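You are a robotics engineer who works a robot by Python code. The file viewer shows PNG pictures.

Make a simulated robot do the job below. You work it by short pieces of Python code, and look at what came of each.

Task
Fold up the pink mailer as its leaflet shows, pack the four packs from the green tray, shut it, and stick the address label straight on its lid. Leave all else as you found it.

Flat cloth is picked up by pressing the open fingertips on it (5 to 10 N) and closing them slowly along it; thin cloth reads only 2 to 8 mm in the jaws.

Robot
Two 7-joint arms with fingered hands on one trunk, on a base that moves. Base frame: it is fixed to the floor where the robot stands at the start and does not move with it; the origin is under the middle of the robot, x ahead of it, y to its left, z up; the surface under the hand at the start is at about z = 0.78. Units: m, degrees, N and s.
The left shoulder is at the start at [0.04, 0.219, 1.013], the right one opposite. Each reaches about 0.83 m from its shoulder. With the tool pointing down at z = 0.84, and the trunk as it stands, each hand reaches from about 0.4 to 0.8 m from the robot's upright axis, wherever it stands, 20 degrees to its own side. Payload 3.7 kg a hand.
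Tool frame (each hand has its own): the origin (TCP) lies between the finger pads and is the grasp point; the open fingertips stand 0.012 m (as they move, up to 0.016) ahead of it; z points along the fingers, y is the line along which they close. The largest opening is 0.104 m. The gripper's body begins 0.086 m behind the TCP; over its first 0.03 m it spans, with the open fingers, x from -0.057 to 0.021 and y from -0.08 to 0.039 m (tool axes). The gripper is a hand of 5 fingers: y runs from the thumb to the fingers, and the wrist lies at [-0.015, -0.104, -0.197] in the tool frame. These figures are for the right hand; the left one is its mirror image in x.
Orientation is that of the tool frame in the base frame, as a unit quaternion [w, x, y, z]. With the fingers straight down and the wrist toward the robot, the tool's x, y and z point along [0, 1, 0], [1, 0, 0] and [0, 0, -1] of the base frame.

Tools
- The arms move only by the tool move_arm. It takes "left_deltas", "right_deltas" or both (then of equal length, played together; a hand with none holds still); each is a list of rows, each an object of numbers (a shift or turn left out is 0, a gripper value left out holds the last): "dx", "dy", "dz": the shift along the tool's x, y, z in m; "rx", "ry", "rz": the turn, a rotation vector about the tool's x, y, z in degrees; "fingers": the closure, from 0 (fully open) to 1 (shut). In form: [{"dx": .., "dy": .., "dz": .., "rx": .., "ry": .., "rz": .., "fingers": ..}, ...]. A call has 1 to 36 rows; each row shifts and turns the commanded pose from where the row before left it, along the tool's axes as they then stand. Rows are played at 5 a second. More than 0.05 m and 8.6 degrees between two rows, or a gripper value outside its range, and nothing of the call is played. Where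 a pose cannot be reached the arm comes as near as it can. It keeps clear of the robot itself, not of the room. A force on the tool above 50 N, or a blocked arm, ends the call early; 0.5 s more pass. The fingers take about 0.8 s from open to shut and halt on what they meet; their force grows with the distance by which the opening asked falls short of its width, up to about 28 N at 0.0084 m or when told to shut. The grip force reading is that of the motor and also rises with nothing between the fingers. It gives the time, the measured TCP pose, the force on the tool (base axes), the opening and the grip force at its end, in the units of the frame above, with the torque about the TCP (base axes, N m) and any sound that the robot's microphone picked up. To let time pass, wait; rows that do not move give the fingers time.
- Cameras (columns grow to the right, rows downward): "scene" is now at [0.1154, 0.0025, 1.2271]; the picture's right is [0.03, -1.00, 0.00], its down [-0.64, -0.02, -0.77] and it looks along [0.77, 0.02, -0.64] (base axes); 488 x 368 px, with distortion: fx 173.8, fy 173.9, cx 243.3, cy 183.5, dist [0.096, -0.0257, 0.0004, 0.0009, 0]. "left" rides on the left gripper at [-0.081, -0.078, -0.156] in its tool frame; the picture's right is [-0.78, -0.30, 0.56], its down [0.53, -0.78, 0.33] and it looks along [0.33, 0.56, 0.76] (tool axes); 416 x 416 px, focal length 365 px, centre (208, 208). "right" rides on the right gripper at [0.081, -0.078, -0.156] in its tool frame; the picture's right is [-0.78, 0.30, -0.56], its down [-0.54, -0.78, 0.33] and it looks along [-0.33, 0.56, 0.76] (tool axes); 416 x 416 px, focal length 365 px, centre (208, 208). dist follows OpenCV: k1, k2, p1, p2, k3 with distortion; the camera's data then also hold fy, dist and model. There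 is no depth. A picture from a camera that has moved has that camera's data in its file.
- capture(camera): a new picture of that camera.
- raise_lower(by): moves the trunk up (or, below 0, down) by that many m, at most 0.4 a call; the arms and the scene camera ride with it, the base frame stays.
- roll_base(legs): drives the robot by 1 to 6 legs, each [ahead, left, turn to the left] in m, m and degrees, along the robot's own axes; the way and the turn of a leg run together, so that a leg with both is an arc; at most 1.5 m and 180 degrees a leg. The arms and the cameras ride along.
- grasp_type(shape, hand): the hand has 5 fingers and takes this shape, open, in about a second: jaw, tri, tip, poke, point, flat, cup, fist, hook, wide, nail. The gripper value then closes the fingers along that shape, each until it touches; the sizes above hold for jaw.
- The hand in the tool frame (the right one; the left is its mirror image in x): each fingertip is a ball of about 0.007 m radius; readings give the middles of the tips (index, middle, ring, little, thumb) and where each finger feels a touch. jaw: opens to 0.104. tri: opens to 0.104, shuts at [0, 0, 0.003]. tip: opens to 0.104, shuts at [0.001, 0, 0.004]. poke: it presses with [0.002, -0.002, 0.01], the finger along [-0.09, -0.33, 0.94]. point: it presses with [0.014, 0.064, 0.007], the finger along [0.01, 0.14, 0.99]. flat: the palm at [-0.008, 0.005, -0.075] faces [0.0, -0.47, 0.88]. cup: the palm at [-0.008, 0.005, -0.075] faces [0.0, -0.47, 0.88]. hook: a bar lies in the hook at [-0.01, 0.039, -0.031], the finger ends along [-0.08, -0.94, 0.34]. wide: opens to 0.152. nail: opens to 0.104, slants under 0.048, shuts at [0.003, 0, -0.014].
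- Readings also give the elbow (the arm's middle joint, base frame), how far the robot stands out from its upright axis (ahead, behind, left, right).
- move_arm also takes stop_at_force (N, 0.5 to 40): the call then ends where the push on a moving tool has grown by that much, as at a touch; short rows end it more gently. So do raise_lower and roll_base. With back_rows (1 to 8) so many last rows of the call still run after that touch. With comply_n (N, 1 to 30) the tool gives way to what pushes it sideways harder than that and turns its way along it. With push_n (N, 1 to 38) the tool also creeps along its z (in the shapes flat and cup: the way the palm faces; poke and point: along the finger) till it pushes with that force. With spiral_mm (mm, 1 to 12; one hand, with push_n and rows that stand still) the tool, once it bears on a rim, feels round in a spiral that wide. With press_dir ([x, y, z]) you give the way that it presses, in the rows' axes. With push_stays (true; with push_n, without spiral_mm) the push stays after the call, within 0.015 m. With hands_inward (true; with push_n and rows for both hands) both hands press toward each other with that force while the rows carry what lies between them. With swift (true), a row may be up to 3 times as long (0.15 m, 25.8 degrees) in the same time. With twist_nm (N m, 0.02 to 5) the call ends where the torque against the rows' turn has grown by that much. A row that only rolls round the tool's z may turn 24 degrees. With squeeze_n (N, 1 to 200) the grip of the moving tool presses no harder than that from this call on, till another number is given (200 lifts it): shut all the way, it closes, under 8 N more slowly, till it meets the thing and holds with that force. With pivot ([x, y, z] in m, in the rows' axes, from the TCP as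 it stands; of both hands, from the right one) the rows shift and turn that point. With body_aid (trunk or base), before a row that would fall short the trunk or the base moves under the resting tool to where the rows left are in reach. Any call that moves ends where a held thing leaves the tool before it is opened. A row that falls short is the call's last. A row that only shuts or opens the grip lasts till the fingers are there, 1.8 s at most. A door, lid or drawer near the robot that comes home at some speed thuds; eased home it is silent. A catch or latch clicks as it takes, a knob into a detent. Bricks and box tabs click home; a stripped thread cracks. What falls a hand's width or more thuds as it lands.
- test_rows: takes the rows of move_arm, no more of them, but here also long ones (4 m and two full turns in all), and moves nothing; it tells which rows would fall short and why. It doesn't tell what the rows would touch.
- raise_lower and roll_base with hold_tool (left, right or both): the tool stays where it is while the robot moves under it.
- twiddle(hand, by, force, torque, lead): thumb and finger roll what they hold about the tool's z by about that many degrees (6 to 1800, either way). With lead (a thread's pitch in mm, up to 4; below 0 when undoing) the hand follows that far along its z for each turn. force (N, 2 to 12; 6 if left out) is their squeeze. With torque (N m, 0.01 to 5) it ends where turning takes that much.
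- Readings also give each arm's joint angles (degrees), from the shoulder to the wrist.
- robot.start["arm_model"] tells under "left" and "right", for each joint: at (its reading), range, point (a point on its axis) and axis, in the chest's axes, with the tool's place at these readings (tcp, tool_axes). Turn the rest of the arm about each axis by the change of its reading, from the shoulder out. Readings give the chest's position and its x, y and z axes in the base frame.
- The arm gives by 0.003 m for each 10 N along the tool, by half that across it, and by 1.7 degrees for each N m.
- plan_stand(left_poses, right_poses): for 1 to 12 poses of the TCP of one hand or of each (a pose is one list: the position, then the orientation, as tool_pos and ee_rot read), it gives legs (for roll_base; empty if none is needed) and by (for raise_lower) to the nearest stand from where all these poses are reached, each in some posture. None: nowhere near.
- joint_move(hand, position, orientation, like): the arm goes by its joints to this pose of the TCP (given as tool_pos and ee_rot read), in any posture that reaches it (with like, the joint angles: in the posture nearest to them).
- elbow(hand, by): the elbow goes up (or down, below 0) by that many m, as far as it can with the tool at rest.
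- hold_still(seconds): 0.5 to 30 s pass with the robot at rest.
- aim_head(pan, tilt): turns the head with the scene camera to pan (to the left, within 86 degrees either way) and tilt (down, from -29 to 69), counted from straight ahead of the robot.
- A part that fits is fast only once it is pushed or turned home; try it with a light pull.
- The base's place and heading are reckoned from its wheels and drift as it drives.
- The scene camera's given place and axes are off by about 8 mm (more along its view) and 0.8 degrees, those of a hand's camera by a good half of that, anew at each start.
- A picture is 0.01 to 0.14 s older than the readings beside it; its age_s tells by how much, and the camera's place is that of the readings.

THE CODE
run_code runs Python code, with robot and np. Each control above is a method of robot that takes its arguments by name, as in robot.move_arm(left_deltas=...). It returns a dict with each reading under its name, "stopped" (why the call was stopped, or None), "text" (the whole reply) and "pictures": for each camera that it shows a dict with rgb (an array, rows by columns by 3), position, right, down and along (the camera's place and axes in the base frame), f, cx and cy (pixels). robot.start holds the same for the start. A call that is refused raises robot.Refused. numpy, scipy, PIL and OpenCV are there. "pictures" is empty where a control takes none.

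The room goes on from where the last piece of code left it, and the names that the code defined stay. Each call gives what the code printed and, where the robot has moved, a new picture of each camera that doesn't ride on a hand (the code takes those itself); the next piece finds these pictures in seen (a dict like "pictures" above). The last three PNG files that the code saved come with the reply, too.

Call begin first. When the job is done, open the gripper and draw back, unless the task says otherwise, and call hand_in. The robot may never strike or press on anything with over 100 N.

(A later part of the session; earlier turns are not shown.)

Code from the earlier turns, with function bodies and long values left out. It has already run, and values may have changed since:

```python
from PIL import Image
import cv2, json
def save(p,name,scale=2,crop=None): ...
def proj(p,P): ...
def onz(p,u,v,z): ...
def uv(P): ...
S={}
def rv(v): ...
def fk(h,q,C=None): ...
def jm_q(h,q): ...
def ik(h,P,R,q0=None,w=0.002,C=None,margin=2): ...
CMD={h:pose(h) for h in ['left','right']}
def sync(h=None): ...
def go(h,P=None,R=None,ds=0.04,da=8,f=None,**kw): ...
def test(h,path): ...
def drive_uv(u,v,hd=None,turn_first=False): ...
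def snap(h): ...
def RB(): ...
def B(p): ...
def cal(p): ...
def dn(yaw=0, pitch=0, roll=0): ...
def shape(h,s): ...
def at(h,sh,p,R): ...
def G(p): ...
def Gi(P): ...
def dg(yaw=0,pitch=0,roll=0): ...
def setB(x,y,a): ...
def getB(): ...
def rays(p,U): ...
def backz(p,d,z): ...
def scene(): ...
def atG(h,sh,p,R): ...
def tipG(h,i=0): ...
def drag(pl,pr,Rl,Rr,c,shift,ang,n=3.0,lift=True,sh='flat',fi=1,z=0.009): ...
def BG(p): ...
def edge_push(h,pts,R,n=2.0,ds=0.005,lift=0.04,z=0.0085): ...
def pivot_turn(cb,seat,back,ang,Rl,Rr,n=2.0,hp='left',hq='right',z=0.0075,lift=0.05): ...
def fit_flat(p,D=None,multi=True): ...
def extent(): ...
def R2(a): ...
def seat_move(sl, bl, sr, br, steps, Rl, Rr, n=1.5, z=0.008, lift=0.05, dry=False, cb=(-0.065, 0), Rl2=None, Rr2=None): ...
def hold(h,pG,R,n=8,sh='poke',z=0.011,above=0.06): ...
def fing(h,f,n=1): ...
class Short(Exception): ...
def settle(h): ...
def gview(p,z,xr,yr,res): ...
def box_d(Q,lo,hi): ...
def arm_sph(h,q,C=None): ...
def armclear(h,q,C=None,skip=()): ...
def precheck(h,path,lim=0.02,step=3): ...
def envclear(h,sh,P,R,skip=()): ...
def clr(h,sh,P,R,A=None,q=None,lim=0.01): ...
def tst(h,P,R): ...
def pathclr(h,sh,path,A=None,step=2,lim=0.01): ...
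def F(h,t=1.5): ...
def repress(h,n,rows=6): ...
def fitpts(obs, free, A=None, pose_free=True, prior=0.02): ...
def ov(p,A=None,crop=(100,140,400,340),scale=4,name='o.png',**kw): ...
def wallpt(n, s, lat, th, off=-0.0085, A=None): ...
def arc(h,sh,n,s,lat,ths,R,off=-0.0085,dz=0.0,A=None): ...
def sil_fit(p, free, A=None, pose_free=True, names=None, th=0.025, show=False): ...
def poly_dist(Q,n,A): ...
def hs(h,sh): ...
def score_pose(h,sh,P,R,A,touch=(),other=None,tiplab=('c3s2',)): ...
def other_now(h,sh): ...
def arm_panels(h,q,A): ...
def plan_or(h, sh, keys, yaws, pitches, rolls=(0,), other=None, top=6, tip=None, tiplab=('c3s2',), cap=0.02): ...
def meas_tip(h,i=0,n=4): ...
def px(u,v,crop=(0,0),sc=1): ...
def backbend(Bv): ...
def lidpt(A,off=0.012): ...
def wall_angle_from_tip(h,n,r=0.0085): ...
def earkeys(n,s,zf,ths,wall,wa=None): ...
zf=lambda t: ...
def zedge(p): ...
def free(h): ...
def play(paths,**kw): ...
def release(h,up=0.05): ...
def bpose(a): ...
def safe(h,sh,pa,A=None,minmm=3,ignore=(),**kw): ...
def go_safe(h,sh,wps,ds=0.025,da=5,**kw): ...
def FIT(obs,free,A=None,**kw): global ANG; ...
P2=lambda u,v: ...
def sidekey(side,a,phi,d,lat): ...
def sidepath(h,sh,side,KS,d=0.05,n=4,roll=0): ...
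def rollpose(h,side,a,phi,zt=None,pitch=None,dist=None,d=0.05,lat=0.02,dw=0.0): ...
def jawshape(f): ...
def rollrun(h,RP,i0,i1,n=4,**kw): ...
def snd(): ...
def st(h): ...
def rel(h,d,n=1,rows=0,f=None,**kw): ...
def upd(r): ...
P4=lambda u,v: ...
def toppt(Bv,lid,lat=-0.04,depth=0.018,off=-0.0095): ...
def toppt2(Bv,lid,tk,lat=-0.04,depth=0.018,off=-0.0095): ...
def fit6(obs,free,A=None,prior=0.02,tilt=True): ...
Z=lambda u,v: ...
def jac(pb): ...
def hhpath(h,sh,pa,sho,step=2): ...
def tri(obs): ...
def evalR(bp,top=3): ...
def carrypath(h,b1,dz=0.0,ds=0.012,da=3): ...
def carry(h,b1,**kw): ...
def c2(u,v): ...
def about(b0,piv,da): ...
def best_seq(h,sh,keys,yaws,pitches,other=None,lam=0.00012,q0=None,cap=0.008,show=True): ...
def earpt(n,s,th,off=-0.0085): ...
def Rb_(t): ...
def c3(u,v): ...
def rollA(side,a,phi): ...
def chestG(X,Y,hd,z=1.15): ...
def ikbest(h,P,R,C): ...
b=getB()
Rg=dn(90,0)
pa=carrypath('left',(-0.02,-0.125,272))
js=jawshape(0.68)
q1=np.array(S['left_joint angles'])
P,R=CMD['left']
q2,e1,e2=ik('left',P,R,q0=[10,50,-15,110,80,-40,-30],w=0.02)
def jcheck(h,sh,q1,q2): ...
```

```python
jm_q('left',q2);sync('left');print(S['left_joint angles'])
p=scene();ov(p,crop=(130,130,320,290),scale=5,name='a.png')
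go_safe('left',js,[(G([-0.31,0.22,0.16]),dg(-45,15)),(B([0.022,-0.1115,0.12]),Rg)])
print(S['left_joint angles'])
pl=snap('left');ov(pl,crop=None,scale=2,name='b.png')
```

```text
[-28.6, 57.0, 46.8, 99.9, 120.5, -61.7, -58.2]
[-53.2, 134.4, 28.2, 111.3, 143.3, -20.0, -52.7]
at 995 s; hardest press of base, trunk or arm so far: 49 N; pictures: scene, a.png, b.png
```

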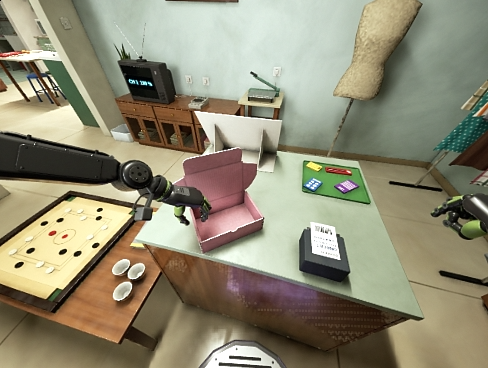

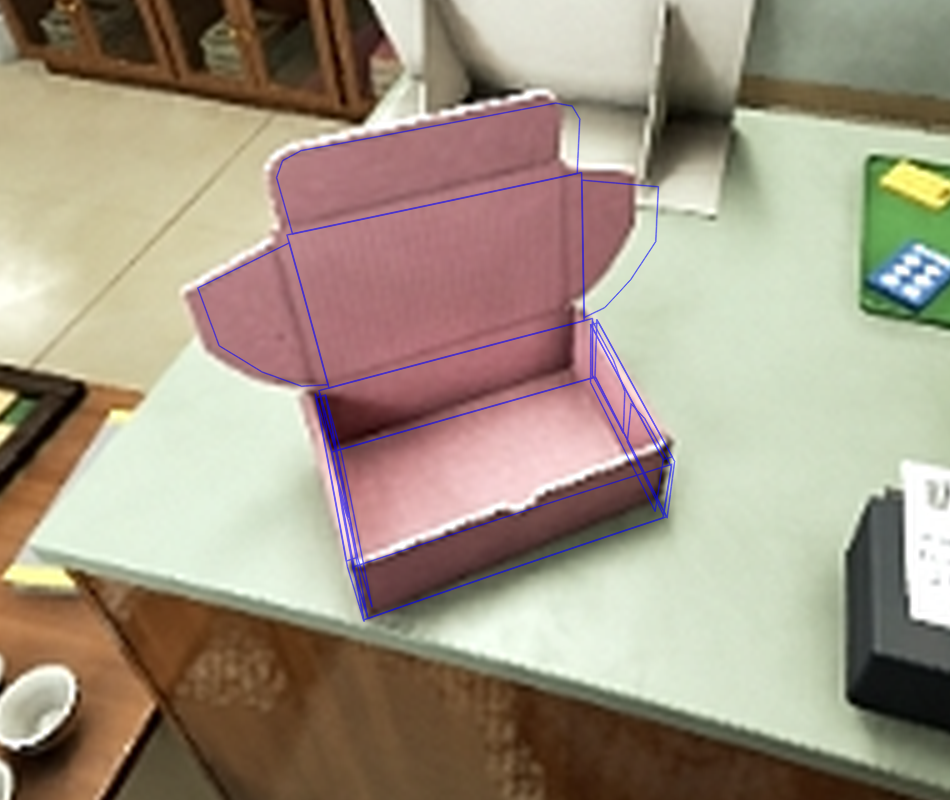

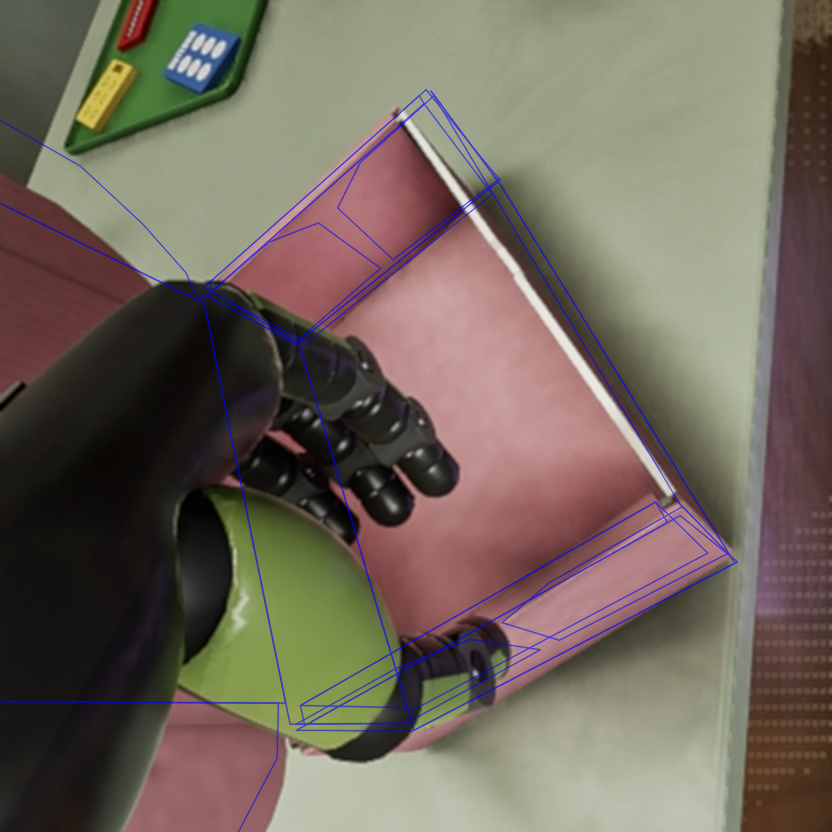

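```python
cl=cal(pl);cp=cal(p)
obs=[(cl,'floor',(0.0755,-0.1165),P2(733,560)),(cl,'F',(0.1455,-0.112),P2(672,496)),(cl,'F',(0.1455,0.112),P2(401,117)),
(cp,'wR',(-0.262,-0.167),c3(184,293)),(cp,'wL',(-0.262,0.167),c3(635,173)),(cp,'floor',(0.075,0.116),c3(662,495)),(cp,'floor',(0.075,-0.116),c3(370,615)),(cp,'B',(-0.1455,0.112),c3(578,300))]
FIT(obs,['F','lid'])
Rg=dn(90-4,0)
go_safe('left',js,[(B([0.022,-0.1115,0.11]),Rg),(B([0.022,-0.1115,0.032]),Rg)],ds=0.015)
upd(robot.move_arm(left_deltas=[{'fingers':0.85},{'fingers':1.0},{'fingers':1.0}],squeeze_n=20));st('left');print(S['left_joint angles'])
for b1 in [(-0.12,-0.04,238),(-0.02,-0.125,272)]:
    pa=carrypath('left',b1);print(b1,len(pa),test('left',pa)[:250],precheck('left',pa)[0],precheck('left',pa)[1][-1][1].round())
```

```text
pose [-0.1759, 0.0319, 219.0008] {'F': np.float64(86.9), 'lid': np.float64(-1.9)} res [0.7 0.2 1.9 0.3 0.1 0.7 1.9 3. ]
[ 0.0226 -0.1125  0.0338] gap 0.011 grip 20.2 F [-0.1 -0.6 -0.2] []
[-66.9, 138.8, 26.3, 106.1, 162.6, -10.0, -77.0]
(-0.12, -0.04, 238) 8 left hand would fall short: row 4, 5, 6, 7, 8 (row 4: joint 1, 2, 5 at its end (1 is at the shoulder); short by 0.015 m and 2.0 degrees; another posture of the arm reaches the last pose; with body_aid the robot looks for a place from which the rows a (0.114, 'table', 2) [-65. 146.  28. 115. 163.  11. -55.]
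(-0.02, -0.125, 272) 19 left hand would fall short: row 3, 4, 5, 6, 7, 8, 9, 10, 11, 12, 13, 14, 15, 16, 17, 18, 19 (row 3: joint 1, 2 at its end (1 is at the shoulder); short by 0.004 m and 1.0 degrees; another posture of the arm reaches the last pose; with body_aid the ro (0.114, 'table', 2) [-65. 146.  36. 116. 163.  18. -28.]
at 999 s; hardest press of base, trunk or arm so far: 49 N; pictures: scene
```

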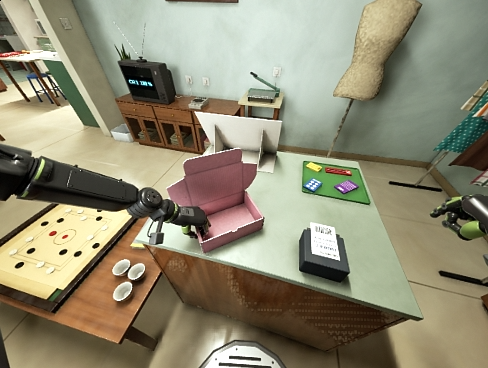

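```python
print(S['left_elbow'])
upd(robot.elbow(hand='left',by=-0.22));print(S['left_joint angles'],S['left_elbow']);st('left')
for b1 in [(-0.12,-0.04,238),(-0.02,-0.125,272)]:
    pa=carrypath('left',b1);print(b1,len(pa),test('left',pa)[:250],precheck('left',pa)[0],precheck('left',pa)[1][-1][1].round())
```

```text
[0.3327, 0.5718, 1.2303]
   NOTE t=999.9: left hand out of reach, approached as far as the arm can: row 1
[-66.9, 138.8, 26.3, 106.1, 162.6, -10.0, -77.0] [0.3327, 0.5718, 1.2303]
[ 0.0226 -0.1125  0.0337] gap 0.0109 grip 20.8 F [-0.1  0.  -0.3] []
(-0.12, -0.04, 238) 8 left hand would fall short: row 4, 5, 6, 7, 8 (row 4: joint 1, 2, 5 at its end (1 is at the shoulder); short by 0.015 m and 2.0 degrees; another posture of the arm reaches the last pose; with body_aid the robot looks for a place from which the rows a (0.114, 'table', 2) [-65. 146.  28. 115. 163.  11. -55.]
(-0.02, -0.125, 272) 19 left hand would fall short: row 3, 4, 5, 6, 7, 8, 9, 10, 11, 12, 13, 14, 15, 16, 17, 18, 19 (row 3: joint 1, 2 at its end (1 is at the shoulder); short by 0.004 m and 1.0 degrees; another posture of the arm reaches the last pose; with body_aid the ro (0.114, 'table', 2) [-65. 146.  36. 116. 163.  18. -28.]
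at 1000 s; hardest press of base, trunk or arm so far: 49 N; pictures: scene
```

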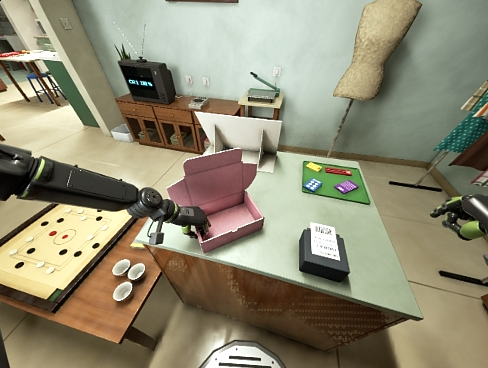

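```python
upd(robot.move_arm(left_deltas=[{'fingers':0.85},{'fingers':0.7},{'fingers':0.68}]));sync('left')
go('left',CMD['left'][0]+[0,0,0.085],None,ds=0.02,quiet=True)
go_safe('left',js,[(G([-0.32,0.26,0.17]),dg(-48,10)),(G([-0.33,0.34,0.2]),dg(-40,15))])
q1=np.array(S['left_joint angles']);P,R=G([-0.30,0.30,0.2]),dg(-40,-5)
for q0 in ([85,55,-100,105,90,-25,-15],[60,50,-55,100,75,-55,-15],[70,40,-60,95,60,-60,0]):
    q2,e1,e2=ik('left',P,R,q0=q0,w=0.03);print(q1,q2.round(),e1);jcheck('left',js,q1,q2)
```

```text
[-20.5  83.   26.6  92.5 127.2 -65.7 -59.9] [ 97.  80. -92.  97. 110. -69. -36.] 3.5612851532664e-05
{} [[-0.32, 0.32, 0.19], [-0.31, 0.3, 0.19], [-0.3, 0.29, 0.19]]
[-20.5  83.   26.6  92.5 127.2 -65.7 -59.9] [ 61.  77. -48.  97. 103. -77. -34.] 2.770852824600154e-05
{} [[-0.33, 0.33, 0.19], [-0.32, 0.31, 0.19], [-0.31, 0.3, 0.19]]
[-20.5  83.   26.6  92.5 127.2 -65.7 -59.9] [ 64.  78. -53.  97. 104. -76. -34.] 4.3419993474260613e-05
{} [[-0.33, 0.33, 0.19], [-0.32, 0.31, 0.19], [-0.31, 0.3, 0.19]]
at 1006 s; hardest press of base, trunk or arm so far: 49 N; pictures: scene
```

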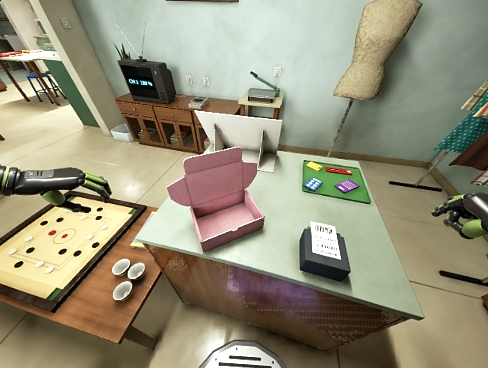

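```python
q2,e1,e2=ik('left',G([-0.29,0.25,0.15]),dg(-40,0),q0=[70,55,-60,100,80,-60,-10],w=0.03);print(q2.round());jcheck('left',js,q1,q2)
jm_q('left',q2);sync('left');print(S['left_joint angles'])
go_safe('left',js,[(B([0.022,-0.1115,0.11]),Rg)]);print(S['left_joint angles'])
go_safe('left',js,[(B([0.022,-0.1115,0.032]),Rg)],ds=0.015);print(S['left_joint angles'])
for b1 in [(-0.12,-0.04,238),(-0.02,-0.125,272)]:
    pa=carrypath('left',b1);print(b1,len(pa),test('left',pa)[:250],precheck('left',pa)[0],precheck('left',pa)[1][-1][1].round())
```

```text
[ 61.  79. -61. 105. 103. -59. -31.]
{'wR': (29, 'c1s0', np.float64(1.0))} [[-0.32, 0.32, 0.18], [-0.31, 0.29, 0.16], [-0.3, 0.27, 0.15]]
[54.8, 78.4, -54.3, 105.4, 102.1, -60.1, -31.4]
[57.8, 59.8, -61.7, 111.1, 88.7, -60.8, -22.7]
[51.2, 57.8, -66.6, 105.6, 85.2, -51.5, -28.4]
(-0.12, -0.04, 238) 8 every row is in reach
left fingertips at the last pose, as now bent (base frame): [[0.478, 0.183, 0.808], [0.492, 0.193, 0.808], [0.505, 0.202, 0.812], [0.519, 0.21, 0.824], [0.455, 0.225, 0.809]] (0.107, 'table', 2) [ 50.  41. -67. 109.  51. -59.  16.]
(-0.02, -0.125, 272) 19 every row is in reach
left fingertips at the last pose, as now bent (base frame): [[0.532, 0.018, 0.808], [0.538, 0.034, 0.808], [0.543, 0.049, 0.812], [0.551, 0.064, 0.824], [0.489, 0.04, 0.809]] (0.089, 'disp', 18) [ 53.   2. -68.  82.  20. -79.  55.]
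at 1013 s; hardest press of base, trunk or arm so far: 49 N; pictures: scene
```

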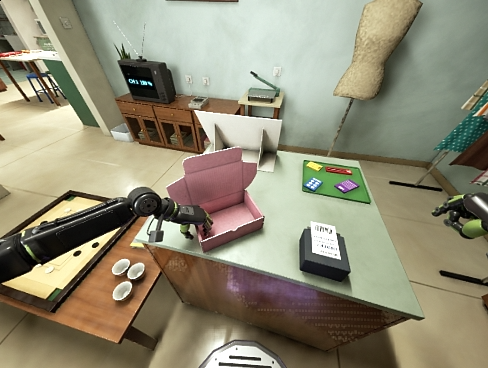

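```python
upd(robot.move_arm(left_deltas=[{'fingers':0.85},{'fingers':1.0},{'fingers':1.0}],squeeze_n=22));st('left')
carry('left',(-0.09,-0.03,250))
p=scene();pl=snap('left');ov(p,crop=(170,120,360,290),scale=5,name='a.png');ov(pl,crop=None,scale=2,name='b.png')
```

```text
[ 0.0213 -0.1119  0.032 ] gap 0.0043 grip 22.6 F [-0.5  0.1  0. ] []
[ 0.0224 -0.1115  0.0327] gap 0.0031 grip 22.3 F [0.8 0.1 0.4] []
at 1018 s; hardest press of base, trunk or arm so far: 49 N; pictures: scene, a.png, b.png
```

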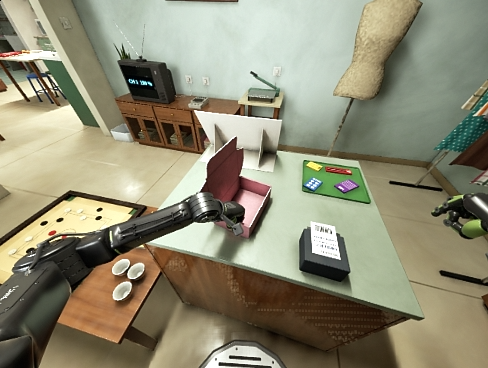

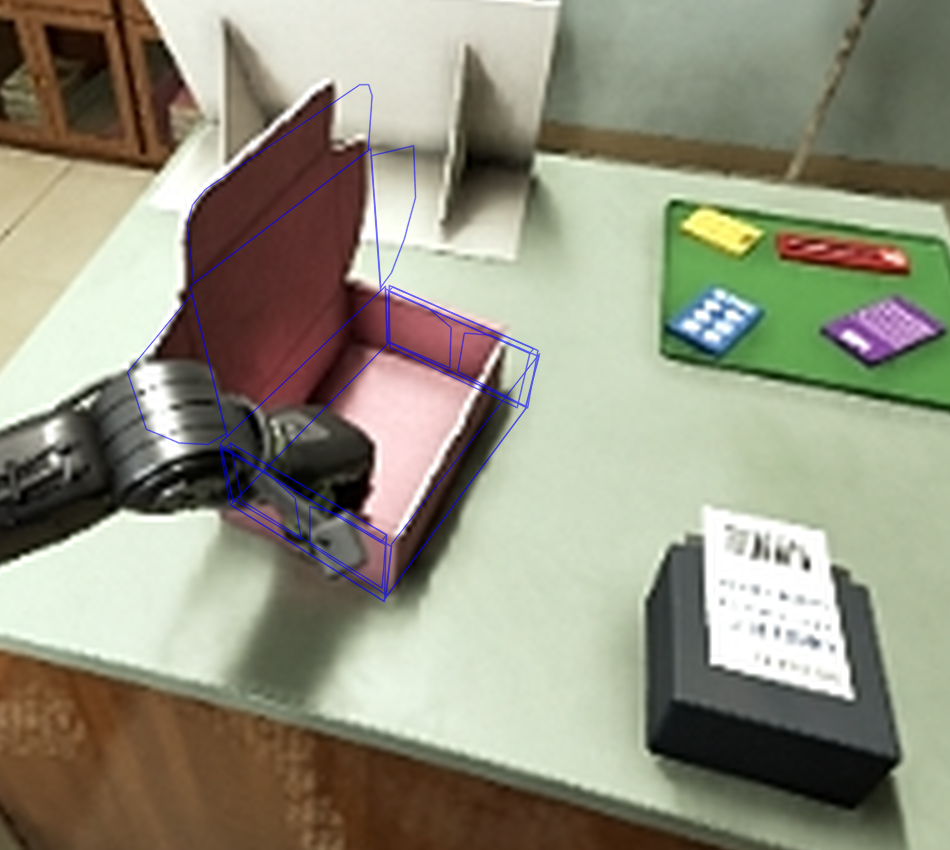

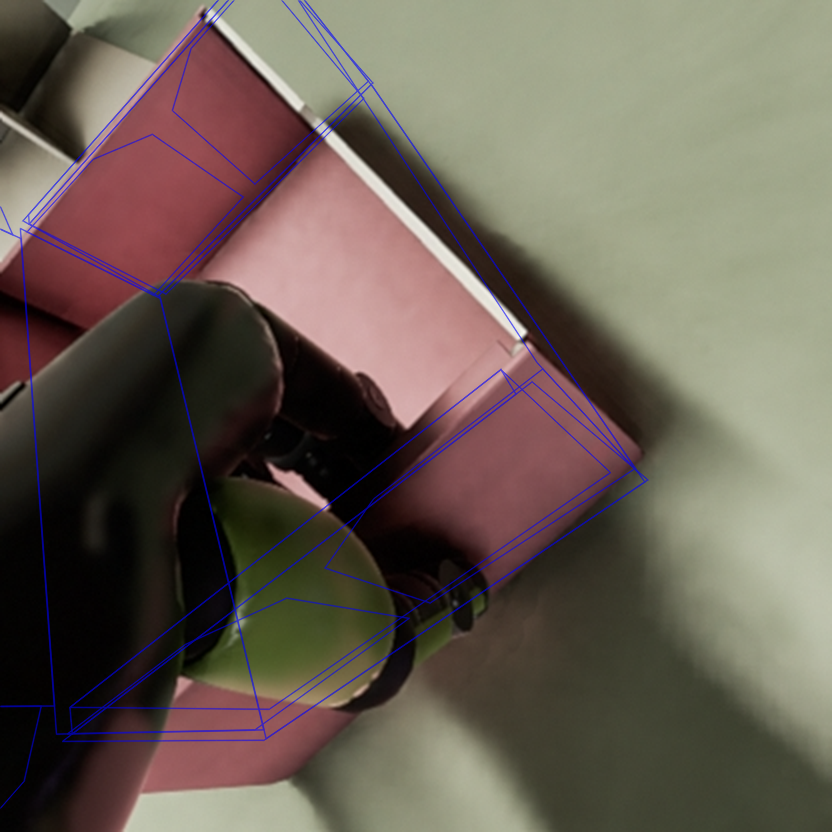

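```python
cl=cal(pl);cp=cal(p)
def c4(u,v): return (170+u/5-0.5,120+v/5-0.5)
obs=[(cl,'floor',(0.0755,-0.1165),P2(643,455)),(cl,'F',(0.1455,-0.112),P2(523,337)),(cl,'F',(0.1455,0.112),P2(206,16)),(cp,'F',(0.1455,0.112),c4(503,333)),(cp,'B',(-0.1455,0.112),c4(352,282)),(cp,'floor',(0.075,-0.116),c4(390,590))]
FIT(obs,['F'])
carry('left',(-0.03,-0.09,268))
p=scene();pl=snap('left');ov(p,crop=(170,120,360,290),scale=5,name='a.png');ov(pl,crop=None,scale=2,name='b.png')
```

```text
pose [-0.0902, -0.0143, 258.7594] {'F': np.float64(87.9)} res [1.3 1.2 1.9 1.5 2.6 2.8]
[ 0.0204 -0.11    0.0321] gap 0.0028 grip 21.8 F [-0.  -0.4  0.1] []
at 1021 s; hardest press of base, trunk or arm so far: 49 N; pictures: scene, a.png, b.png
```

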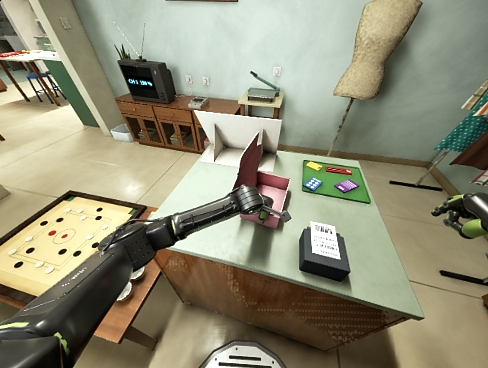

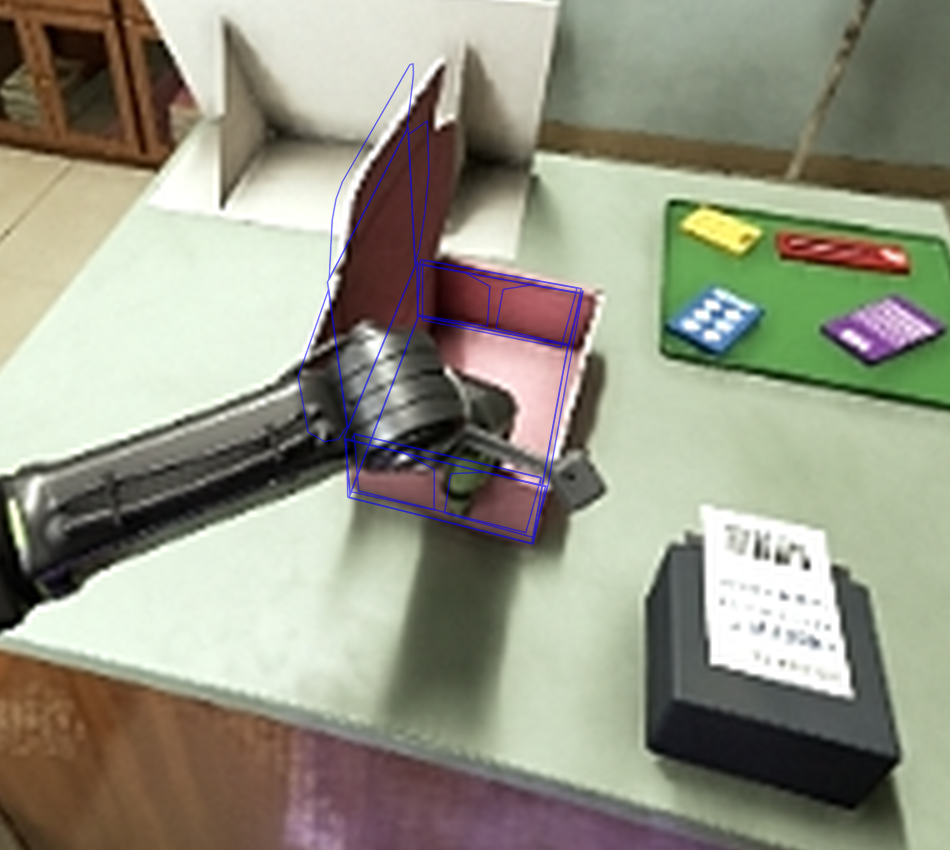

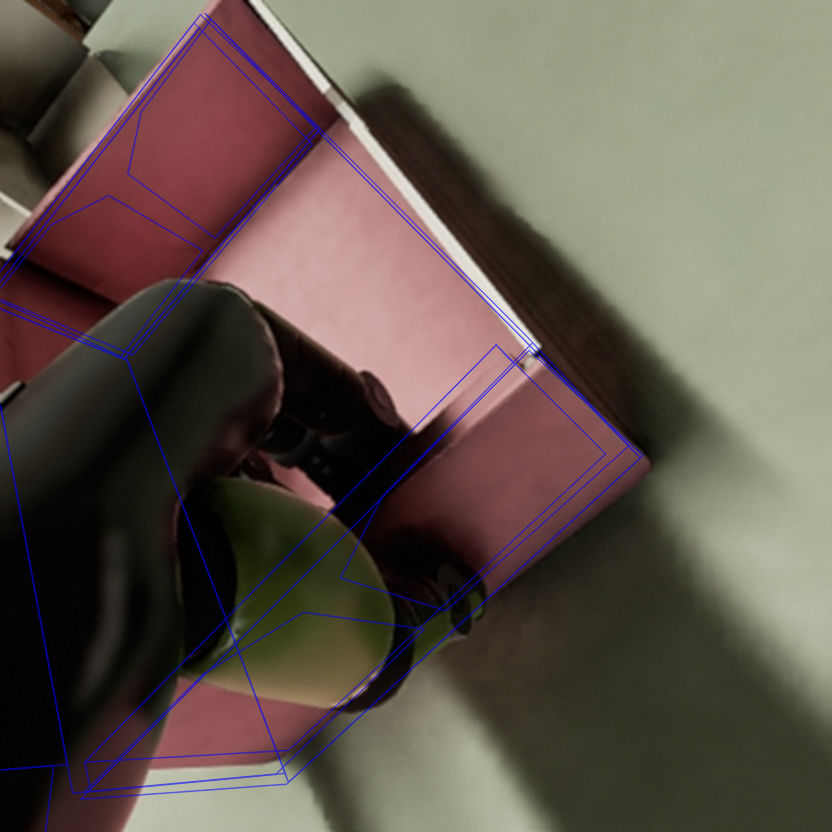

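```python
cl=cal(pl);cp=cal(p)
obs=[(cl,'floor',(0.0755,-0.1165),P2(652,464)),(cl,'F',(0.1455,-0.112),P2(537,352)),(cl,'B',(-0.1455,0.112),P2(8,250)),(cp,'F',(0.1455,0.112),c4(600,295)),(cp,'B',(-0.1455,0.112),c4(440,257)),(cp,'floor',(0.075,-0.116),c4(535,545))]
FIT(obs,['F'])
carry('left',(-0.025,-0.135,273))
upd(robot.move_arm(left_deltas=[{'fingers':0.85},{'fingers':0.7},{'fingers':0.66}]));sync('left')
go('left',CMD['left'][0]+[0,0,0.085],None,ds=0.02,quiet=True)
p=scene();pl=snap('left');ov(p,crop=(170,120,360,290),scale=5,name='a.png');ov(pl,crop=None,scale=2,name='b.png')
```

```text
pose [-0.0269, -0.1012, 262.5835] {'F': np.float64(89.1)} res [1.5 3.7 0.7 2.4 1.2 1.7]
[ 0.0196 -0.1114  0.0321] gap 0.0034 grip 22.1 F [0.5 0.5 1. ] []
at 1026 s; hardest press of base, trunk or arm so far: 49 N; pictures: scene, a.png, b.png
```

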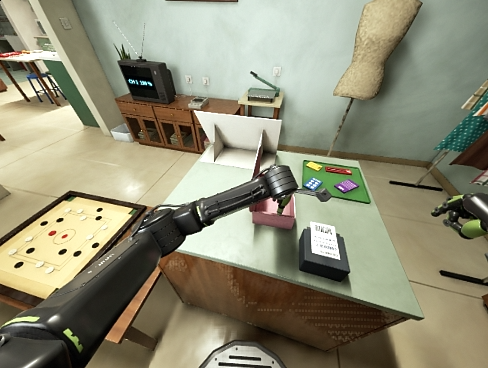

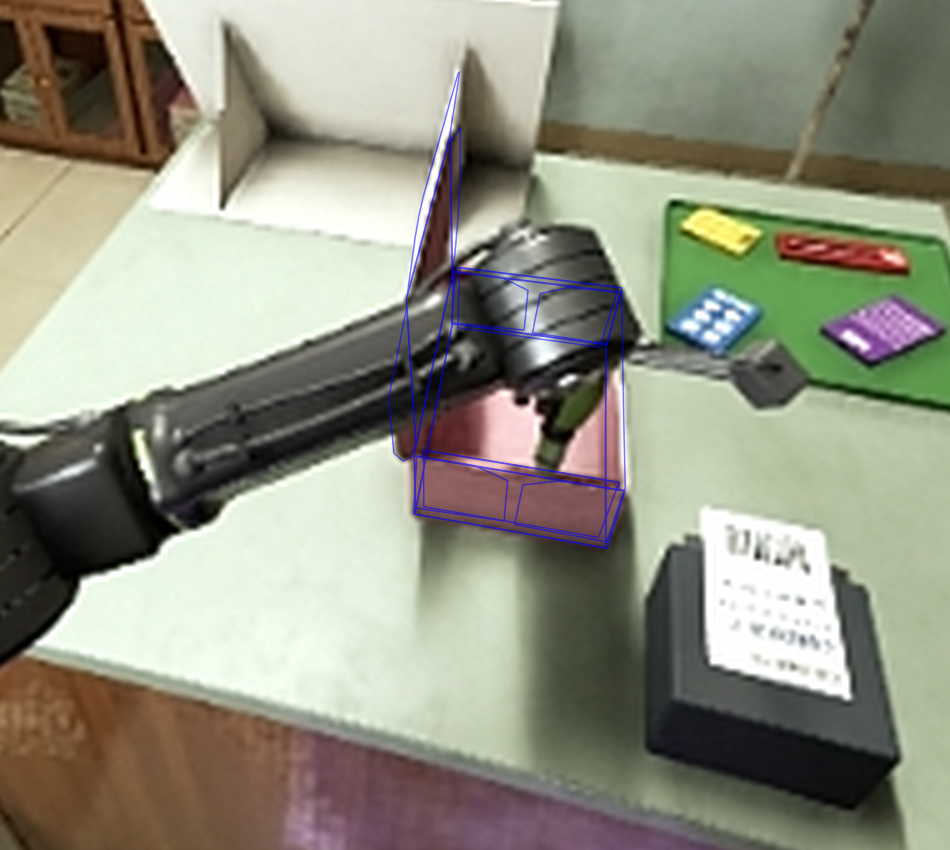

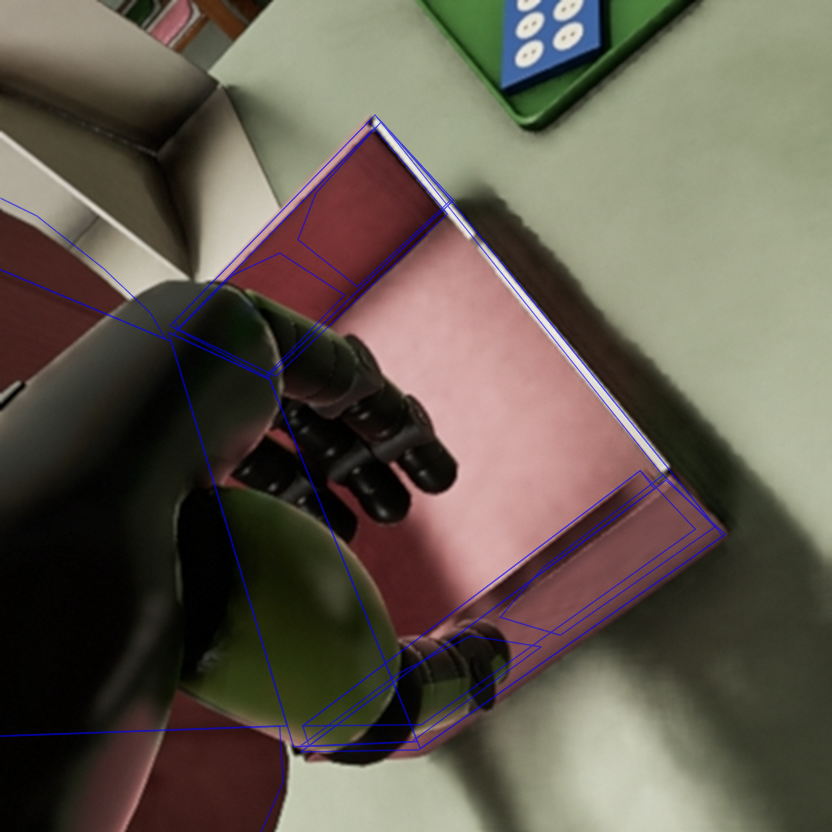

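```python
go_safe('left',js,[(G([-0.22,-0.12,0.17]),dg(-5,10)),(G([-0.28,0.02,0.2]),dg(-10,35))])
print(S['left_joint angles'],S['right_joint angles'],robot.start['left_joint angles'],robot.start['right_joint angles'])
def rob(P):
    b=S['robot x, y, heading'];return (np.array(P)-[b[0],b[1],0])@rv([0,0,b[2]])
for q in ([-35,14,0,125,0,-30,0],[-35,14,0,125,60,-30,-60],[-40,14,0,130,90,0,-90],[-45,14,-10,130,0,-50,0]):
    for h in ('left','right'):
        P,R,pts=fk(h,q);print(h,q,rob(P).round(2),'z',(rob(P+R[:,2])-rob(P)).round(2),'y',(rob(P+R[:,1])-rob(P)).round(2),'elb',rob(pts[3]).round(2),'wr',rob(pts[5]).round(2))
```

```text
Traceback (most recent call last):
  File "code187", line 1, in <module>
    go_safe('left',js,[(G([-0.22,-0.12,0.17]),dg(-5,10)),(G([-0.28,0.02,0.2]),dg(-10,35))])
    ~~~~~~~^^^^^^^^^^^^^^^^^^^^^^^^^^^^^^^^^^^^^^^^^^^^^^^^^^^^^^^^^^^^^^^^^^^^^^^^^^^^^^^^
  File "code85", line 2, in go_safe
    def go_safe(h,sh,wps,ds=0.025,da=5,**kw): return safe(h,sh,mkpath(h,wps,ds=ds,da=da),**kw)
                                                     ~~~~^^^^^^^^^^^^^^^^^^^^^^^^^^^^^^^^^^^^^
  File "code83", line 4, in safe
    if bad: raise Short(f'path {bad}')
            ^^^^^^^^^^^^^^^^^^^^^^^^^^
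Short: path {'wR': (2, 'c3s2', 5)}
at 1026 s; hardest press of base, trunk or arm so far: 49 N; pictures: none, as the robot has not moved
```

```python
go_safe('left',js,[(G([-0.22,-0.15,0.15]),dg(-5,10)),(G([-0.28,-0.11,0.16]),dg(-12,22)),(G([-0.29,0.05,0.18]),dg(-10,40))])
print(S['left_joint angles'],S['right_joint angles'],robot.start['left_joint angles'],robot.start['right_joint angles'])
def rob(P):
    b=S['robot x, y, heading'];return (np.array(P)-[b[0],b[1],0])@rv([0,0,b[2]])
for q in ([-35,14,0,125,0,-30,0],[-35,14,0,125,60,-30,-60],[-40,14,0,130,90,0,-90],[-45,14,-10,130,0,-50,0]):
    for h in ('left','right'):
        P,R,pts=fk(h,q);print(h,q,rob(P).round(2),'z',(rob(P+R[:,2])-rob(P)).round(2),'y',(rob(P+R[:,1])-rob(P)).round(2),'elb',rob(pts[3]).round(2),'wr',rob(pts[5]).round(2))
```

```text
Traceback (most recent call last):
  File "code85", line 2, in go_safe
    def go_safe(h,sh,wps,ds=0.025,da=5,**kw): return safe(h,sh,mkpath(h,wps,ds=ds,da=da),**kw)
                                                     ~~~~^^^^^^^^^^^^^^^^^^^^^^^^^^^^^^^^^^^^^
  File "code83", line 5, in safe
    return play({h:pa},quiet=True,**kw)
  File "code79", line 5, in play
    r=_play1(paths,**kw)
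  File "code49", line 26, in play
    if not t.startswith('every row'): raise Short(h+' '+t[:400])
                                      ^^^^^^^^^^^^^^^^^^^^^^^^^^
Short: left left hand would fall short: row 10, 11, 12, 13, 14 (row 10: joint 4 at its end (1 is at the shoulder); short by 0.024 m and 3.0 degrees; the last pose is in reach with the trunk moved by 0.05 m; with body_aid the robot looks for a place from which the rows are in reach)
left fingertips at the last pose, as now bent (base frame): [[0.439, 0.256, 0.971], [0.447, 0.271, 0.971], [0.453, 0.287, 0.974],
at 1026 s; hardest press of base, trunk or arm so far: 49 N; pictures: scene
```

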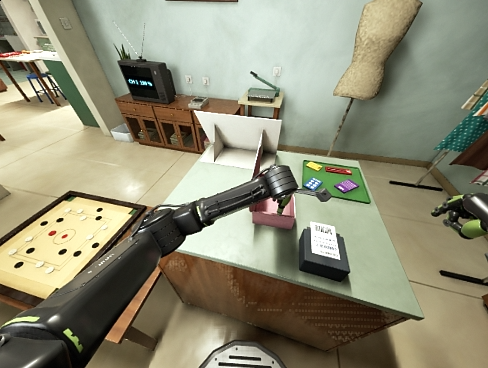

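```python
go_safe('left',js,[(G([-0.22,-0.15,0.14]),dg(-12,10)),(G([-0.27,-0.11,0.14]),dg(-30,18))])
go_safe('left',js,[(G([-0.25,0.05,0.14]),dg(-25,35)),(G([-0.24,0.18,0.15]),dg(-5,45))])
print(S['left_joint angles'],S['right_joint angles'],robot.start['left_joint angles'],robot.start['right_joint angles'])
def rob(P):
    b=S['robot x, y, heading'];return (np.array(P)-[b[0],b[1],0])@rv([0,0,b[2]])
for q in ([-35,14,0,125,0,-30,0],[-35,14,0,125,60,-30,-60],[-40,14,0,130,90,0,-90],[-45,14,-10,130,0,-50,0]):
    for h in ('left','right'):
        P,R,pts=fk(h,q);print(h,q,rob(P).round(2),'z',(rob(P+R[:,2])-rob(P)).round(2),'y',(rob(P+R[:,1])-rob(P)).round(2),'elb',rob(pts[3]).round(2),'wr',rob(pts[5]).round(2))
```

```text
[-1.4, 72.1, -23.9, 128.8, -26.1, -27.3, 90.3] [63.4, 112.3, -81.5, 127.4, -2.9, -16.9, 96.6] [83.6, 43.8, -39.3, 111.8, 66.3, -115.3, 48.9] [95.6, 40.6, -52.7, 89.2, -114.3, 103.9, -142.1]
left [-35, 14, 0, 125, 0, -30, 0] [0.35 0.25 0.72] z [ 0.4   0.13 -0.91] y [ 0.9  -0.21  0.37] elb [-0.12  0.3   0.89] wr [0.17 0.26 0.86]
right [-35, 14, 0, 125, 0, -30, 0] [ 0.34 -0.25  0.72] z [ 0.4  -0.13 -0.91] y [0.91 0.2  0.37] elb [-0.12 -0.3   0.89] wr [ 0.17 -0.26  0.86]
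left [-35, 14, 0, 125, 60, -30, -60] [0.33 0.15 0.75] z [ 0.5  -0.22 -0.83] y [ 0.66 -0.52  0.54] elb [-0.12  0.3   0.89] wr [0.17 0.26 0.86]
right [-35, 14, 0, 125, 60, -30, -60] [ 0.33 -0.15  0.75] z [ 0.51  0.22 -0.83] y [0.66 0.52 0.54] elb [-0.12 -0.3   0.89] wr [ 0.17 -0.26  0.86]
left [-40, 14, 0, 130, 90, 0, -90] [0.37 0.21 0.84] z [ 0.8  -0.01 -0.6 ] y [ 0.58 -0.24  0.78] elb [-0.14  0.3   0.9 ] wr [0.15 0.25 0.88]
right [-40, 14, 0, 130, 90, 0, -90] [ 0.37 -0.21  0.84] z [ 0.8   0.01 -0.6 ] y [0.58 0.24 0.78] elb [-0.14 -0.3   0.9 ] wr [ 0.15 -0.26  0.88]
left [-45, 14, -10, 130, 0, -50, 0] [0.2  0.18 0.66] z [-0.05  0.06 -1.  ] y [ 0.95 -0.29 -0.06] elb [-0.16  0.29  0.92] wr [0.12 0.21 0.86]
right [-45, 14, -10, 130, 0, -50, 0] [ 0.2  -0.18  0.66] z [-0.05 -0.06 -1.  ] y [ 0.96  0.29 -0.06] elb [-0.16 -0.29  0.92] wr [ 0.12 -0.21  0.86]
at 1032 s; hardest press of base, trunk or arm so far: 49 N; pictures: scene
```

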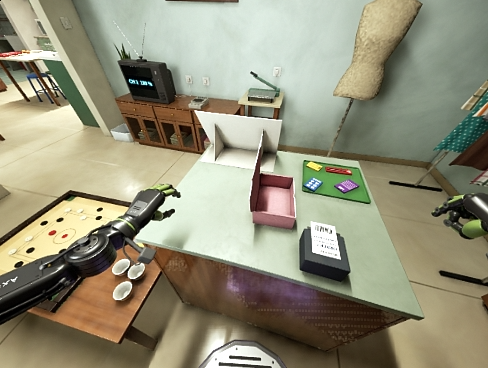

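```python
upd(robot.raise_lower(by=0.055));sync()
QD=np.array([-8,15,0,136,20,-40,-10.])
for h in ('left','right'):
    P,R,pts=fk(h,QD);print(h,rob(P).round(2),'elb',rob(pts[3]).round(2),'wr',rob(pts[5]).round(2))
    q1=np.array(S[h+'_joint angles']);jcheck(h,js if h=='left' else 'poke',q1,QD)
    print([armclear(h,q1+(QD-q1)*t) for t in (0.25,0.5,0.75,1)],[rob(fk(h,q1+(QD-q1)*t)[2][3]).round(2).tolist() for t in (0,0.25,0.5,0.75)])
```

```text
left [0.47 0.18 1.  ] elb [0.02 0.3  0.9 ] wr [0.26 0.25 1.05]
{} [[-0.23, 0.16, 0.21], [-0.23, 0.14, 0.22], [-0.23, 0.12, 0.22]]
[(0.242, 'table'), (0.243, 'table'), (0.246, 'table'), (0.249, 'table')] [[0.06, 0.52, 1.1], [0.06, 0.48, 1.03], [0.05, 0.43, 0.97], [0.03, 0.37, 0.92]]
right [ 0.47 -0.19  1.  ] elb [ 0.02 -0.3   0.9 ] wr [ 0.26 -0.25  1.05]
{} [[-0.13, -0.34, 0.26], [-0.15, -0.22, 0.26], [-0.16, -0.19, 0.27]]
[(0.213, 'disp'), (0.192, 'disp'), (0.158, 'disp'), (0.146, 'disp')] [[-0.05, -0.52, 1.25], [0.07, -0.54, 1.19], [0.13, -0.5, 1.07], [0.1, -0.42, 0.96]]
at 1033 s; hardest press of base, trunk or arm so far: 49 N; pictures: scene
```

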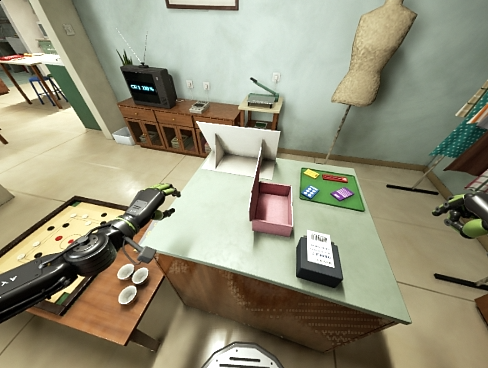

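```python
QD=np.array([-8,15,0,136,20,-6,-10.])
for h in ('left','right'):
    P,R,pts=fk(h,QD);print(h,rob(P).round(2))
    jm_q(h,QD);sync(h);print(S[h+'_joint angles'],S[h+'_elbow'])
print(S['stands out'])
upd(robot.aim_head(pan=-70,tilt=50));p=scene();save(p,'a.png',2)
```

```text
left [0.46 0.19 1.13]
[63.9, 69.8, -98.6, 136.4, -70.5, -72.1, 111.8] [0.2231, 0.6739, 1.1431]
right [ 0.46 -0.2   1.13]
Traceback (most recent call last):
  File "code191", line 4, in <module>
    jm_q(h,QD);sync(h);print(S[h+'_joint angles'],S[h+'_elbow'])
    ~~~~^^^^^^
  File "code8", line 4, in jm_q
    return upd(robot.joint_move(hand=h,position=[float(x) for x in P],orientation=R2q(R),like=[float(x) for x in q]))
               ~~~~~~~~~~~~~~~~^^^^^^^^^^^^^^^^^^^^^^^^^^^^^^^^^^^^^^^^^^^^^^^^^^^^^^^^^^^^^^^^^^^^^^^^^^^^^^^^^^^^^
Refused: it found no way there; nothing moved
at 1037 s; hardest press of base, trunk or arm so far: 49 N; pictures: scene
```

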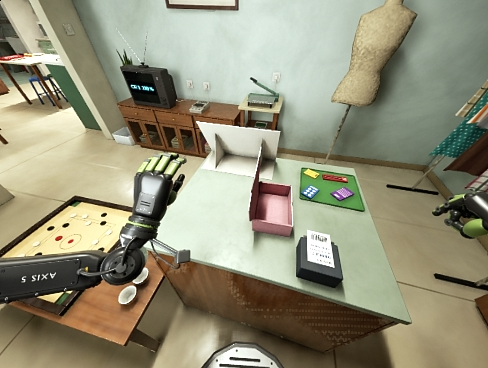

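```python
upd(robot.elbow(hand='left',by=-0.3));sync('left');print(S['left_joint angles'],rob(S['left_elbow']).round(2))
P,R,_=fk('right',QD);P=P+rv([0,0,S['robot x, y, heading'][2]])@[0.02,-0.04,0]
go_safe('right','poke',[(P,R)]);print(S['right_joint angles'],rob(S['right_elbow']).round(2))
upd(robot.elbow(hand='right',by=-0.35));sync('right');print(S['right_joint angles'],rob(S['right_elbow']).round(2))
print(S['stands out'])
upd(robot.aim_head(pan=-70,tilt=50));p=scene();save(p,'a.png',2)
```

```text
NOTE t=1039.4: left hand out of reach, approached as far as the arm can: row 1
[-7.8, 25.7, -5.6, 136.2, -57.1, -10.8, 70.9] [0.02 0.35 0.92]
[83.8, 74.2, -118.4, 131.8, -71.4, -72.3, 123.7] [ 0.15 -0.52  1.18]
   NOTE t=1045.1: right hand out of reach, approached as far as the arm can: row 1
[-6.3, 41.1, -5.5, 131.8, -76.1, -18.8, 102.8] [ 0.03 -0.43  0.97]
[0.49, 0.314, 0.421, 0.503]
at 1047 s; hardest press of base, trunk or arm so far: 49 N; pictures: scene, a.png
```

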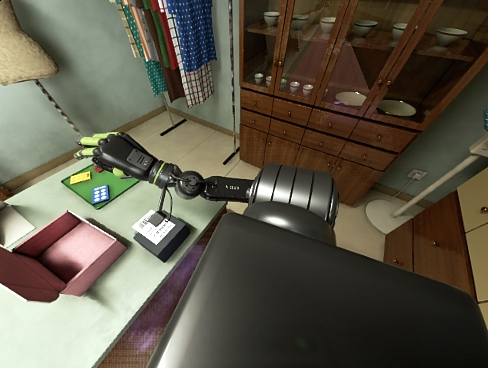

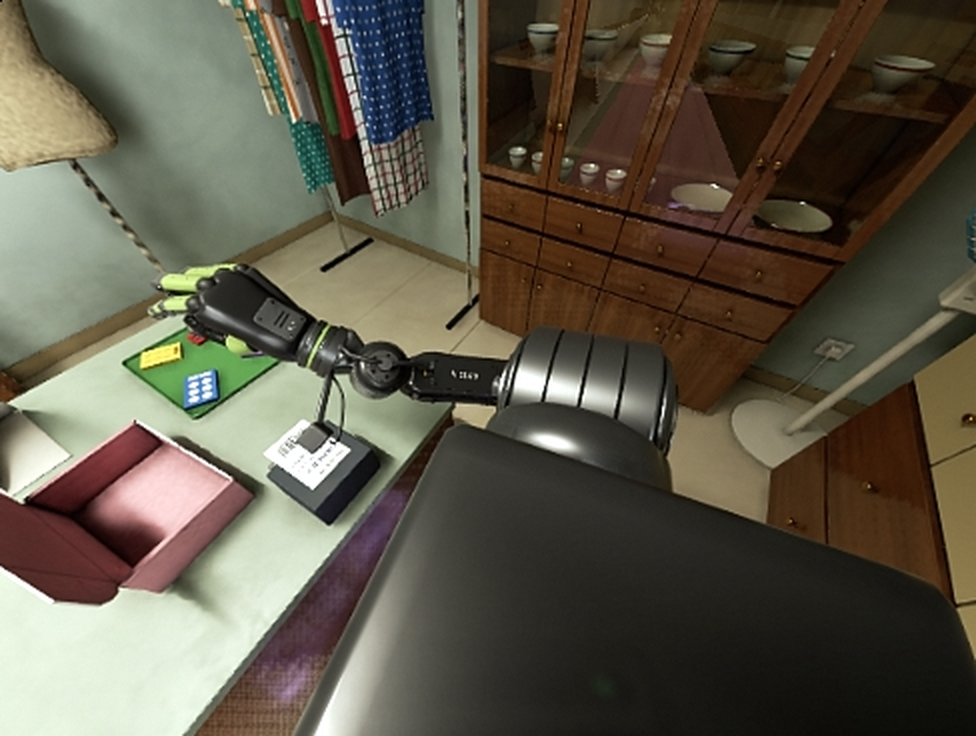

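```python
cp=cal(p)
for nm,(u,v) in {'cab front L':(481,320),'cab front R':(708,413),'fan base':(730,420),'rack foot':(448,327),'rack foot2':(322,268),'sideboard':(768,475),'sideboard2':(768,520)}.items():
    P=onz(cp,*P2(u,v),0.0);print(nm,uv(P),Gi(P).round(2))
print(uv(G([-0.31,-0.565,0])),uv(G([0.41,-0.565,0])),uv(G([-0.03,-0.905,0])),uv(S['robot x, y, heading']))
```

```text
cab front L [ 0.811 -1.218] [ 0.25 -1.53 -0.78]
cab front R [-0.426 -1.176] [-0.99 -1.53 -0.78]
fan base [-0.514 -1.184] [-1.07 -1.55 -0.78]
rack foot [ 0.949 -1.071] [ 0.38 -1.37 -0.78]
rack foot2 [ 1.996 -1.129] [ 1.43 -1.39 -0.78]
sideboard [-0.665 -0.977] [-1.23 -1.34 -0.78]
sideboard2 [-0.671 -0.782] [-1.25 -1.15 -0.78]
[ 0.287 -0.235] [ 1.007 -0.264] [ 0.553 -0.586] [-0.046  0.182]
at 1047 s; hardest press of base, trunk or arm so far: 49 N; pictures: none, as the robot has not moved
```

```python
upd(robot.aim_head(pan=0,tilt=50))
drive_uv(-0.07,-0.45,90)
drive_uv(-0.05,-0.62)
upd(robot.aim_head(pan=-35,tilt=55));p=scene()
def table_ov(p,name='a.png',sc=2):
    c=cal(p);im=cv2.resize(p['rgb'],None,fx=sc,fy=sc,interpolation=cv2.INTER_CUBIC).copy()
    def poly(pts,z):
        P=np.vstack([np.linspace([*pts[i],z],[*pts[(i+1)%len(pts)],z],30) for i in range(len(pts))]);U=(proj(c,np.array([G(x) for x in P]))+.5)*sc-.5
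        for u in U:
            if np.isfinite(u).all() and abs(u).max()<3000: cv2.circle(im,(int(round(u[0])),int(round(u[1]))),1,(255,0,0),-1)
    poly([(-0.31,-0.565),(0.41,-0.565),(0.41,0.327),(-0.31,0.327)],0)
    Image.fromarray(im).save(name)
table_ov(p)
```

```text
t 1056.5 stopped None base [-0.1881, -0.4245, 76.1] chest z 1.204 out [0.49, 0.314, 0.42, 0.504]
  >> hardest press of base, trunk or arm so far: 49 N | stops so far: 1
uv [-0.064 -0.46 ]
t 1058.4 stopped None base [-0.2185, -0.5862, 75.7] chest z 1.2041 out [0.489, 0.315, 0.42, 0.504]
  >> hardest press of base, trunk or arm so far: 49 N | stops so far: 1
uv [-0.048 -0.624]
at 1060 s; hardest press of base, trunk or arm so far: 49 N; pictures: scene, a.png
```

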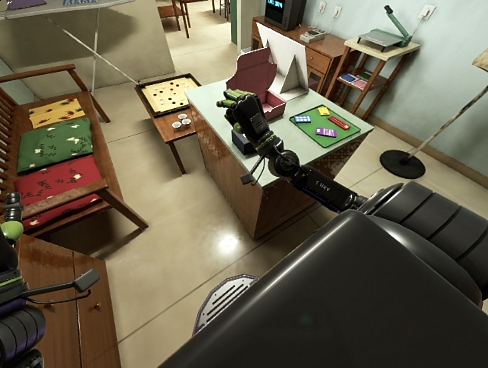

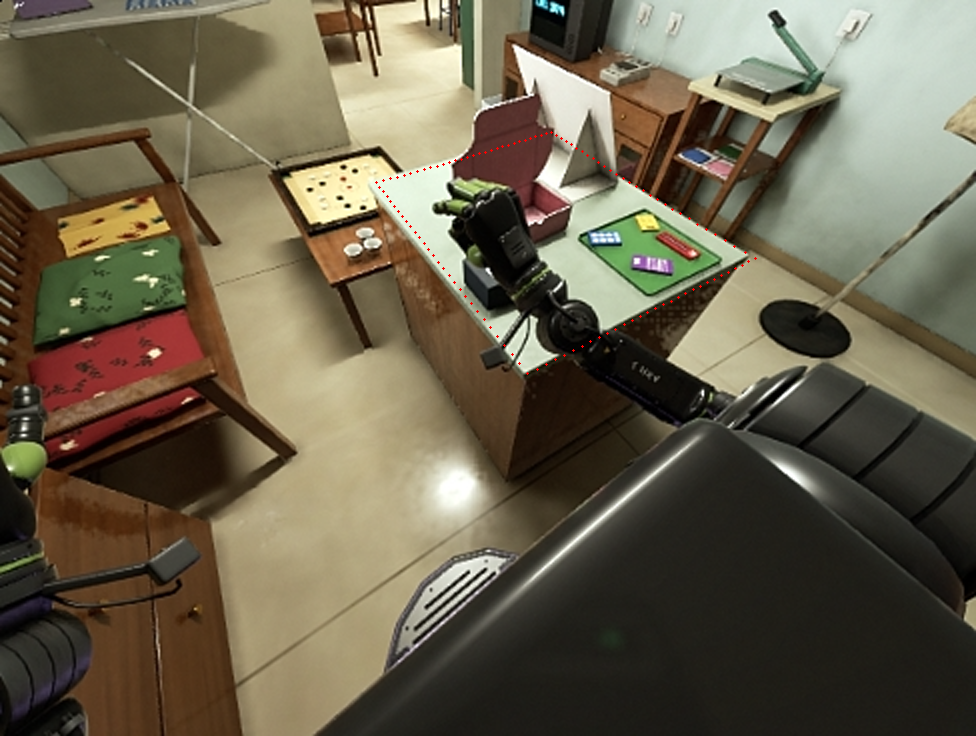

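```python
drive_uv(0.553,-0.615,107.7)
upd(robot.aim_head(pan=-12,tilt=45));p=scene();table_ov(p);ov(p,crop=(150,90,400,290),scale=4,name='b.png')
```

```text
t 1064.8 stopped None base [0.3696, -0.7436, 92.2] chest z 1.2041 out [0.49, 0.314, 0.42, 0.504]
  >> hardest press of base, trunk or arm so far: 49 N | stops so far: 1
uv [ 0.56  -0.613]
at 1066 s; hardest press of base, trunk or arm so far: 49 N; pictures: scene, a.png, b.png
```

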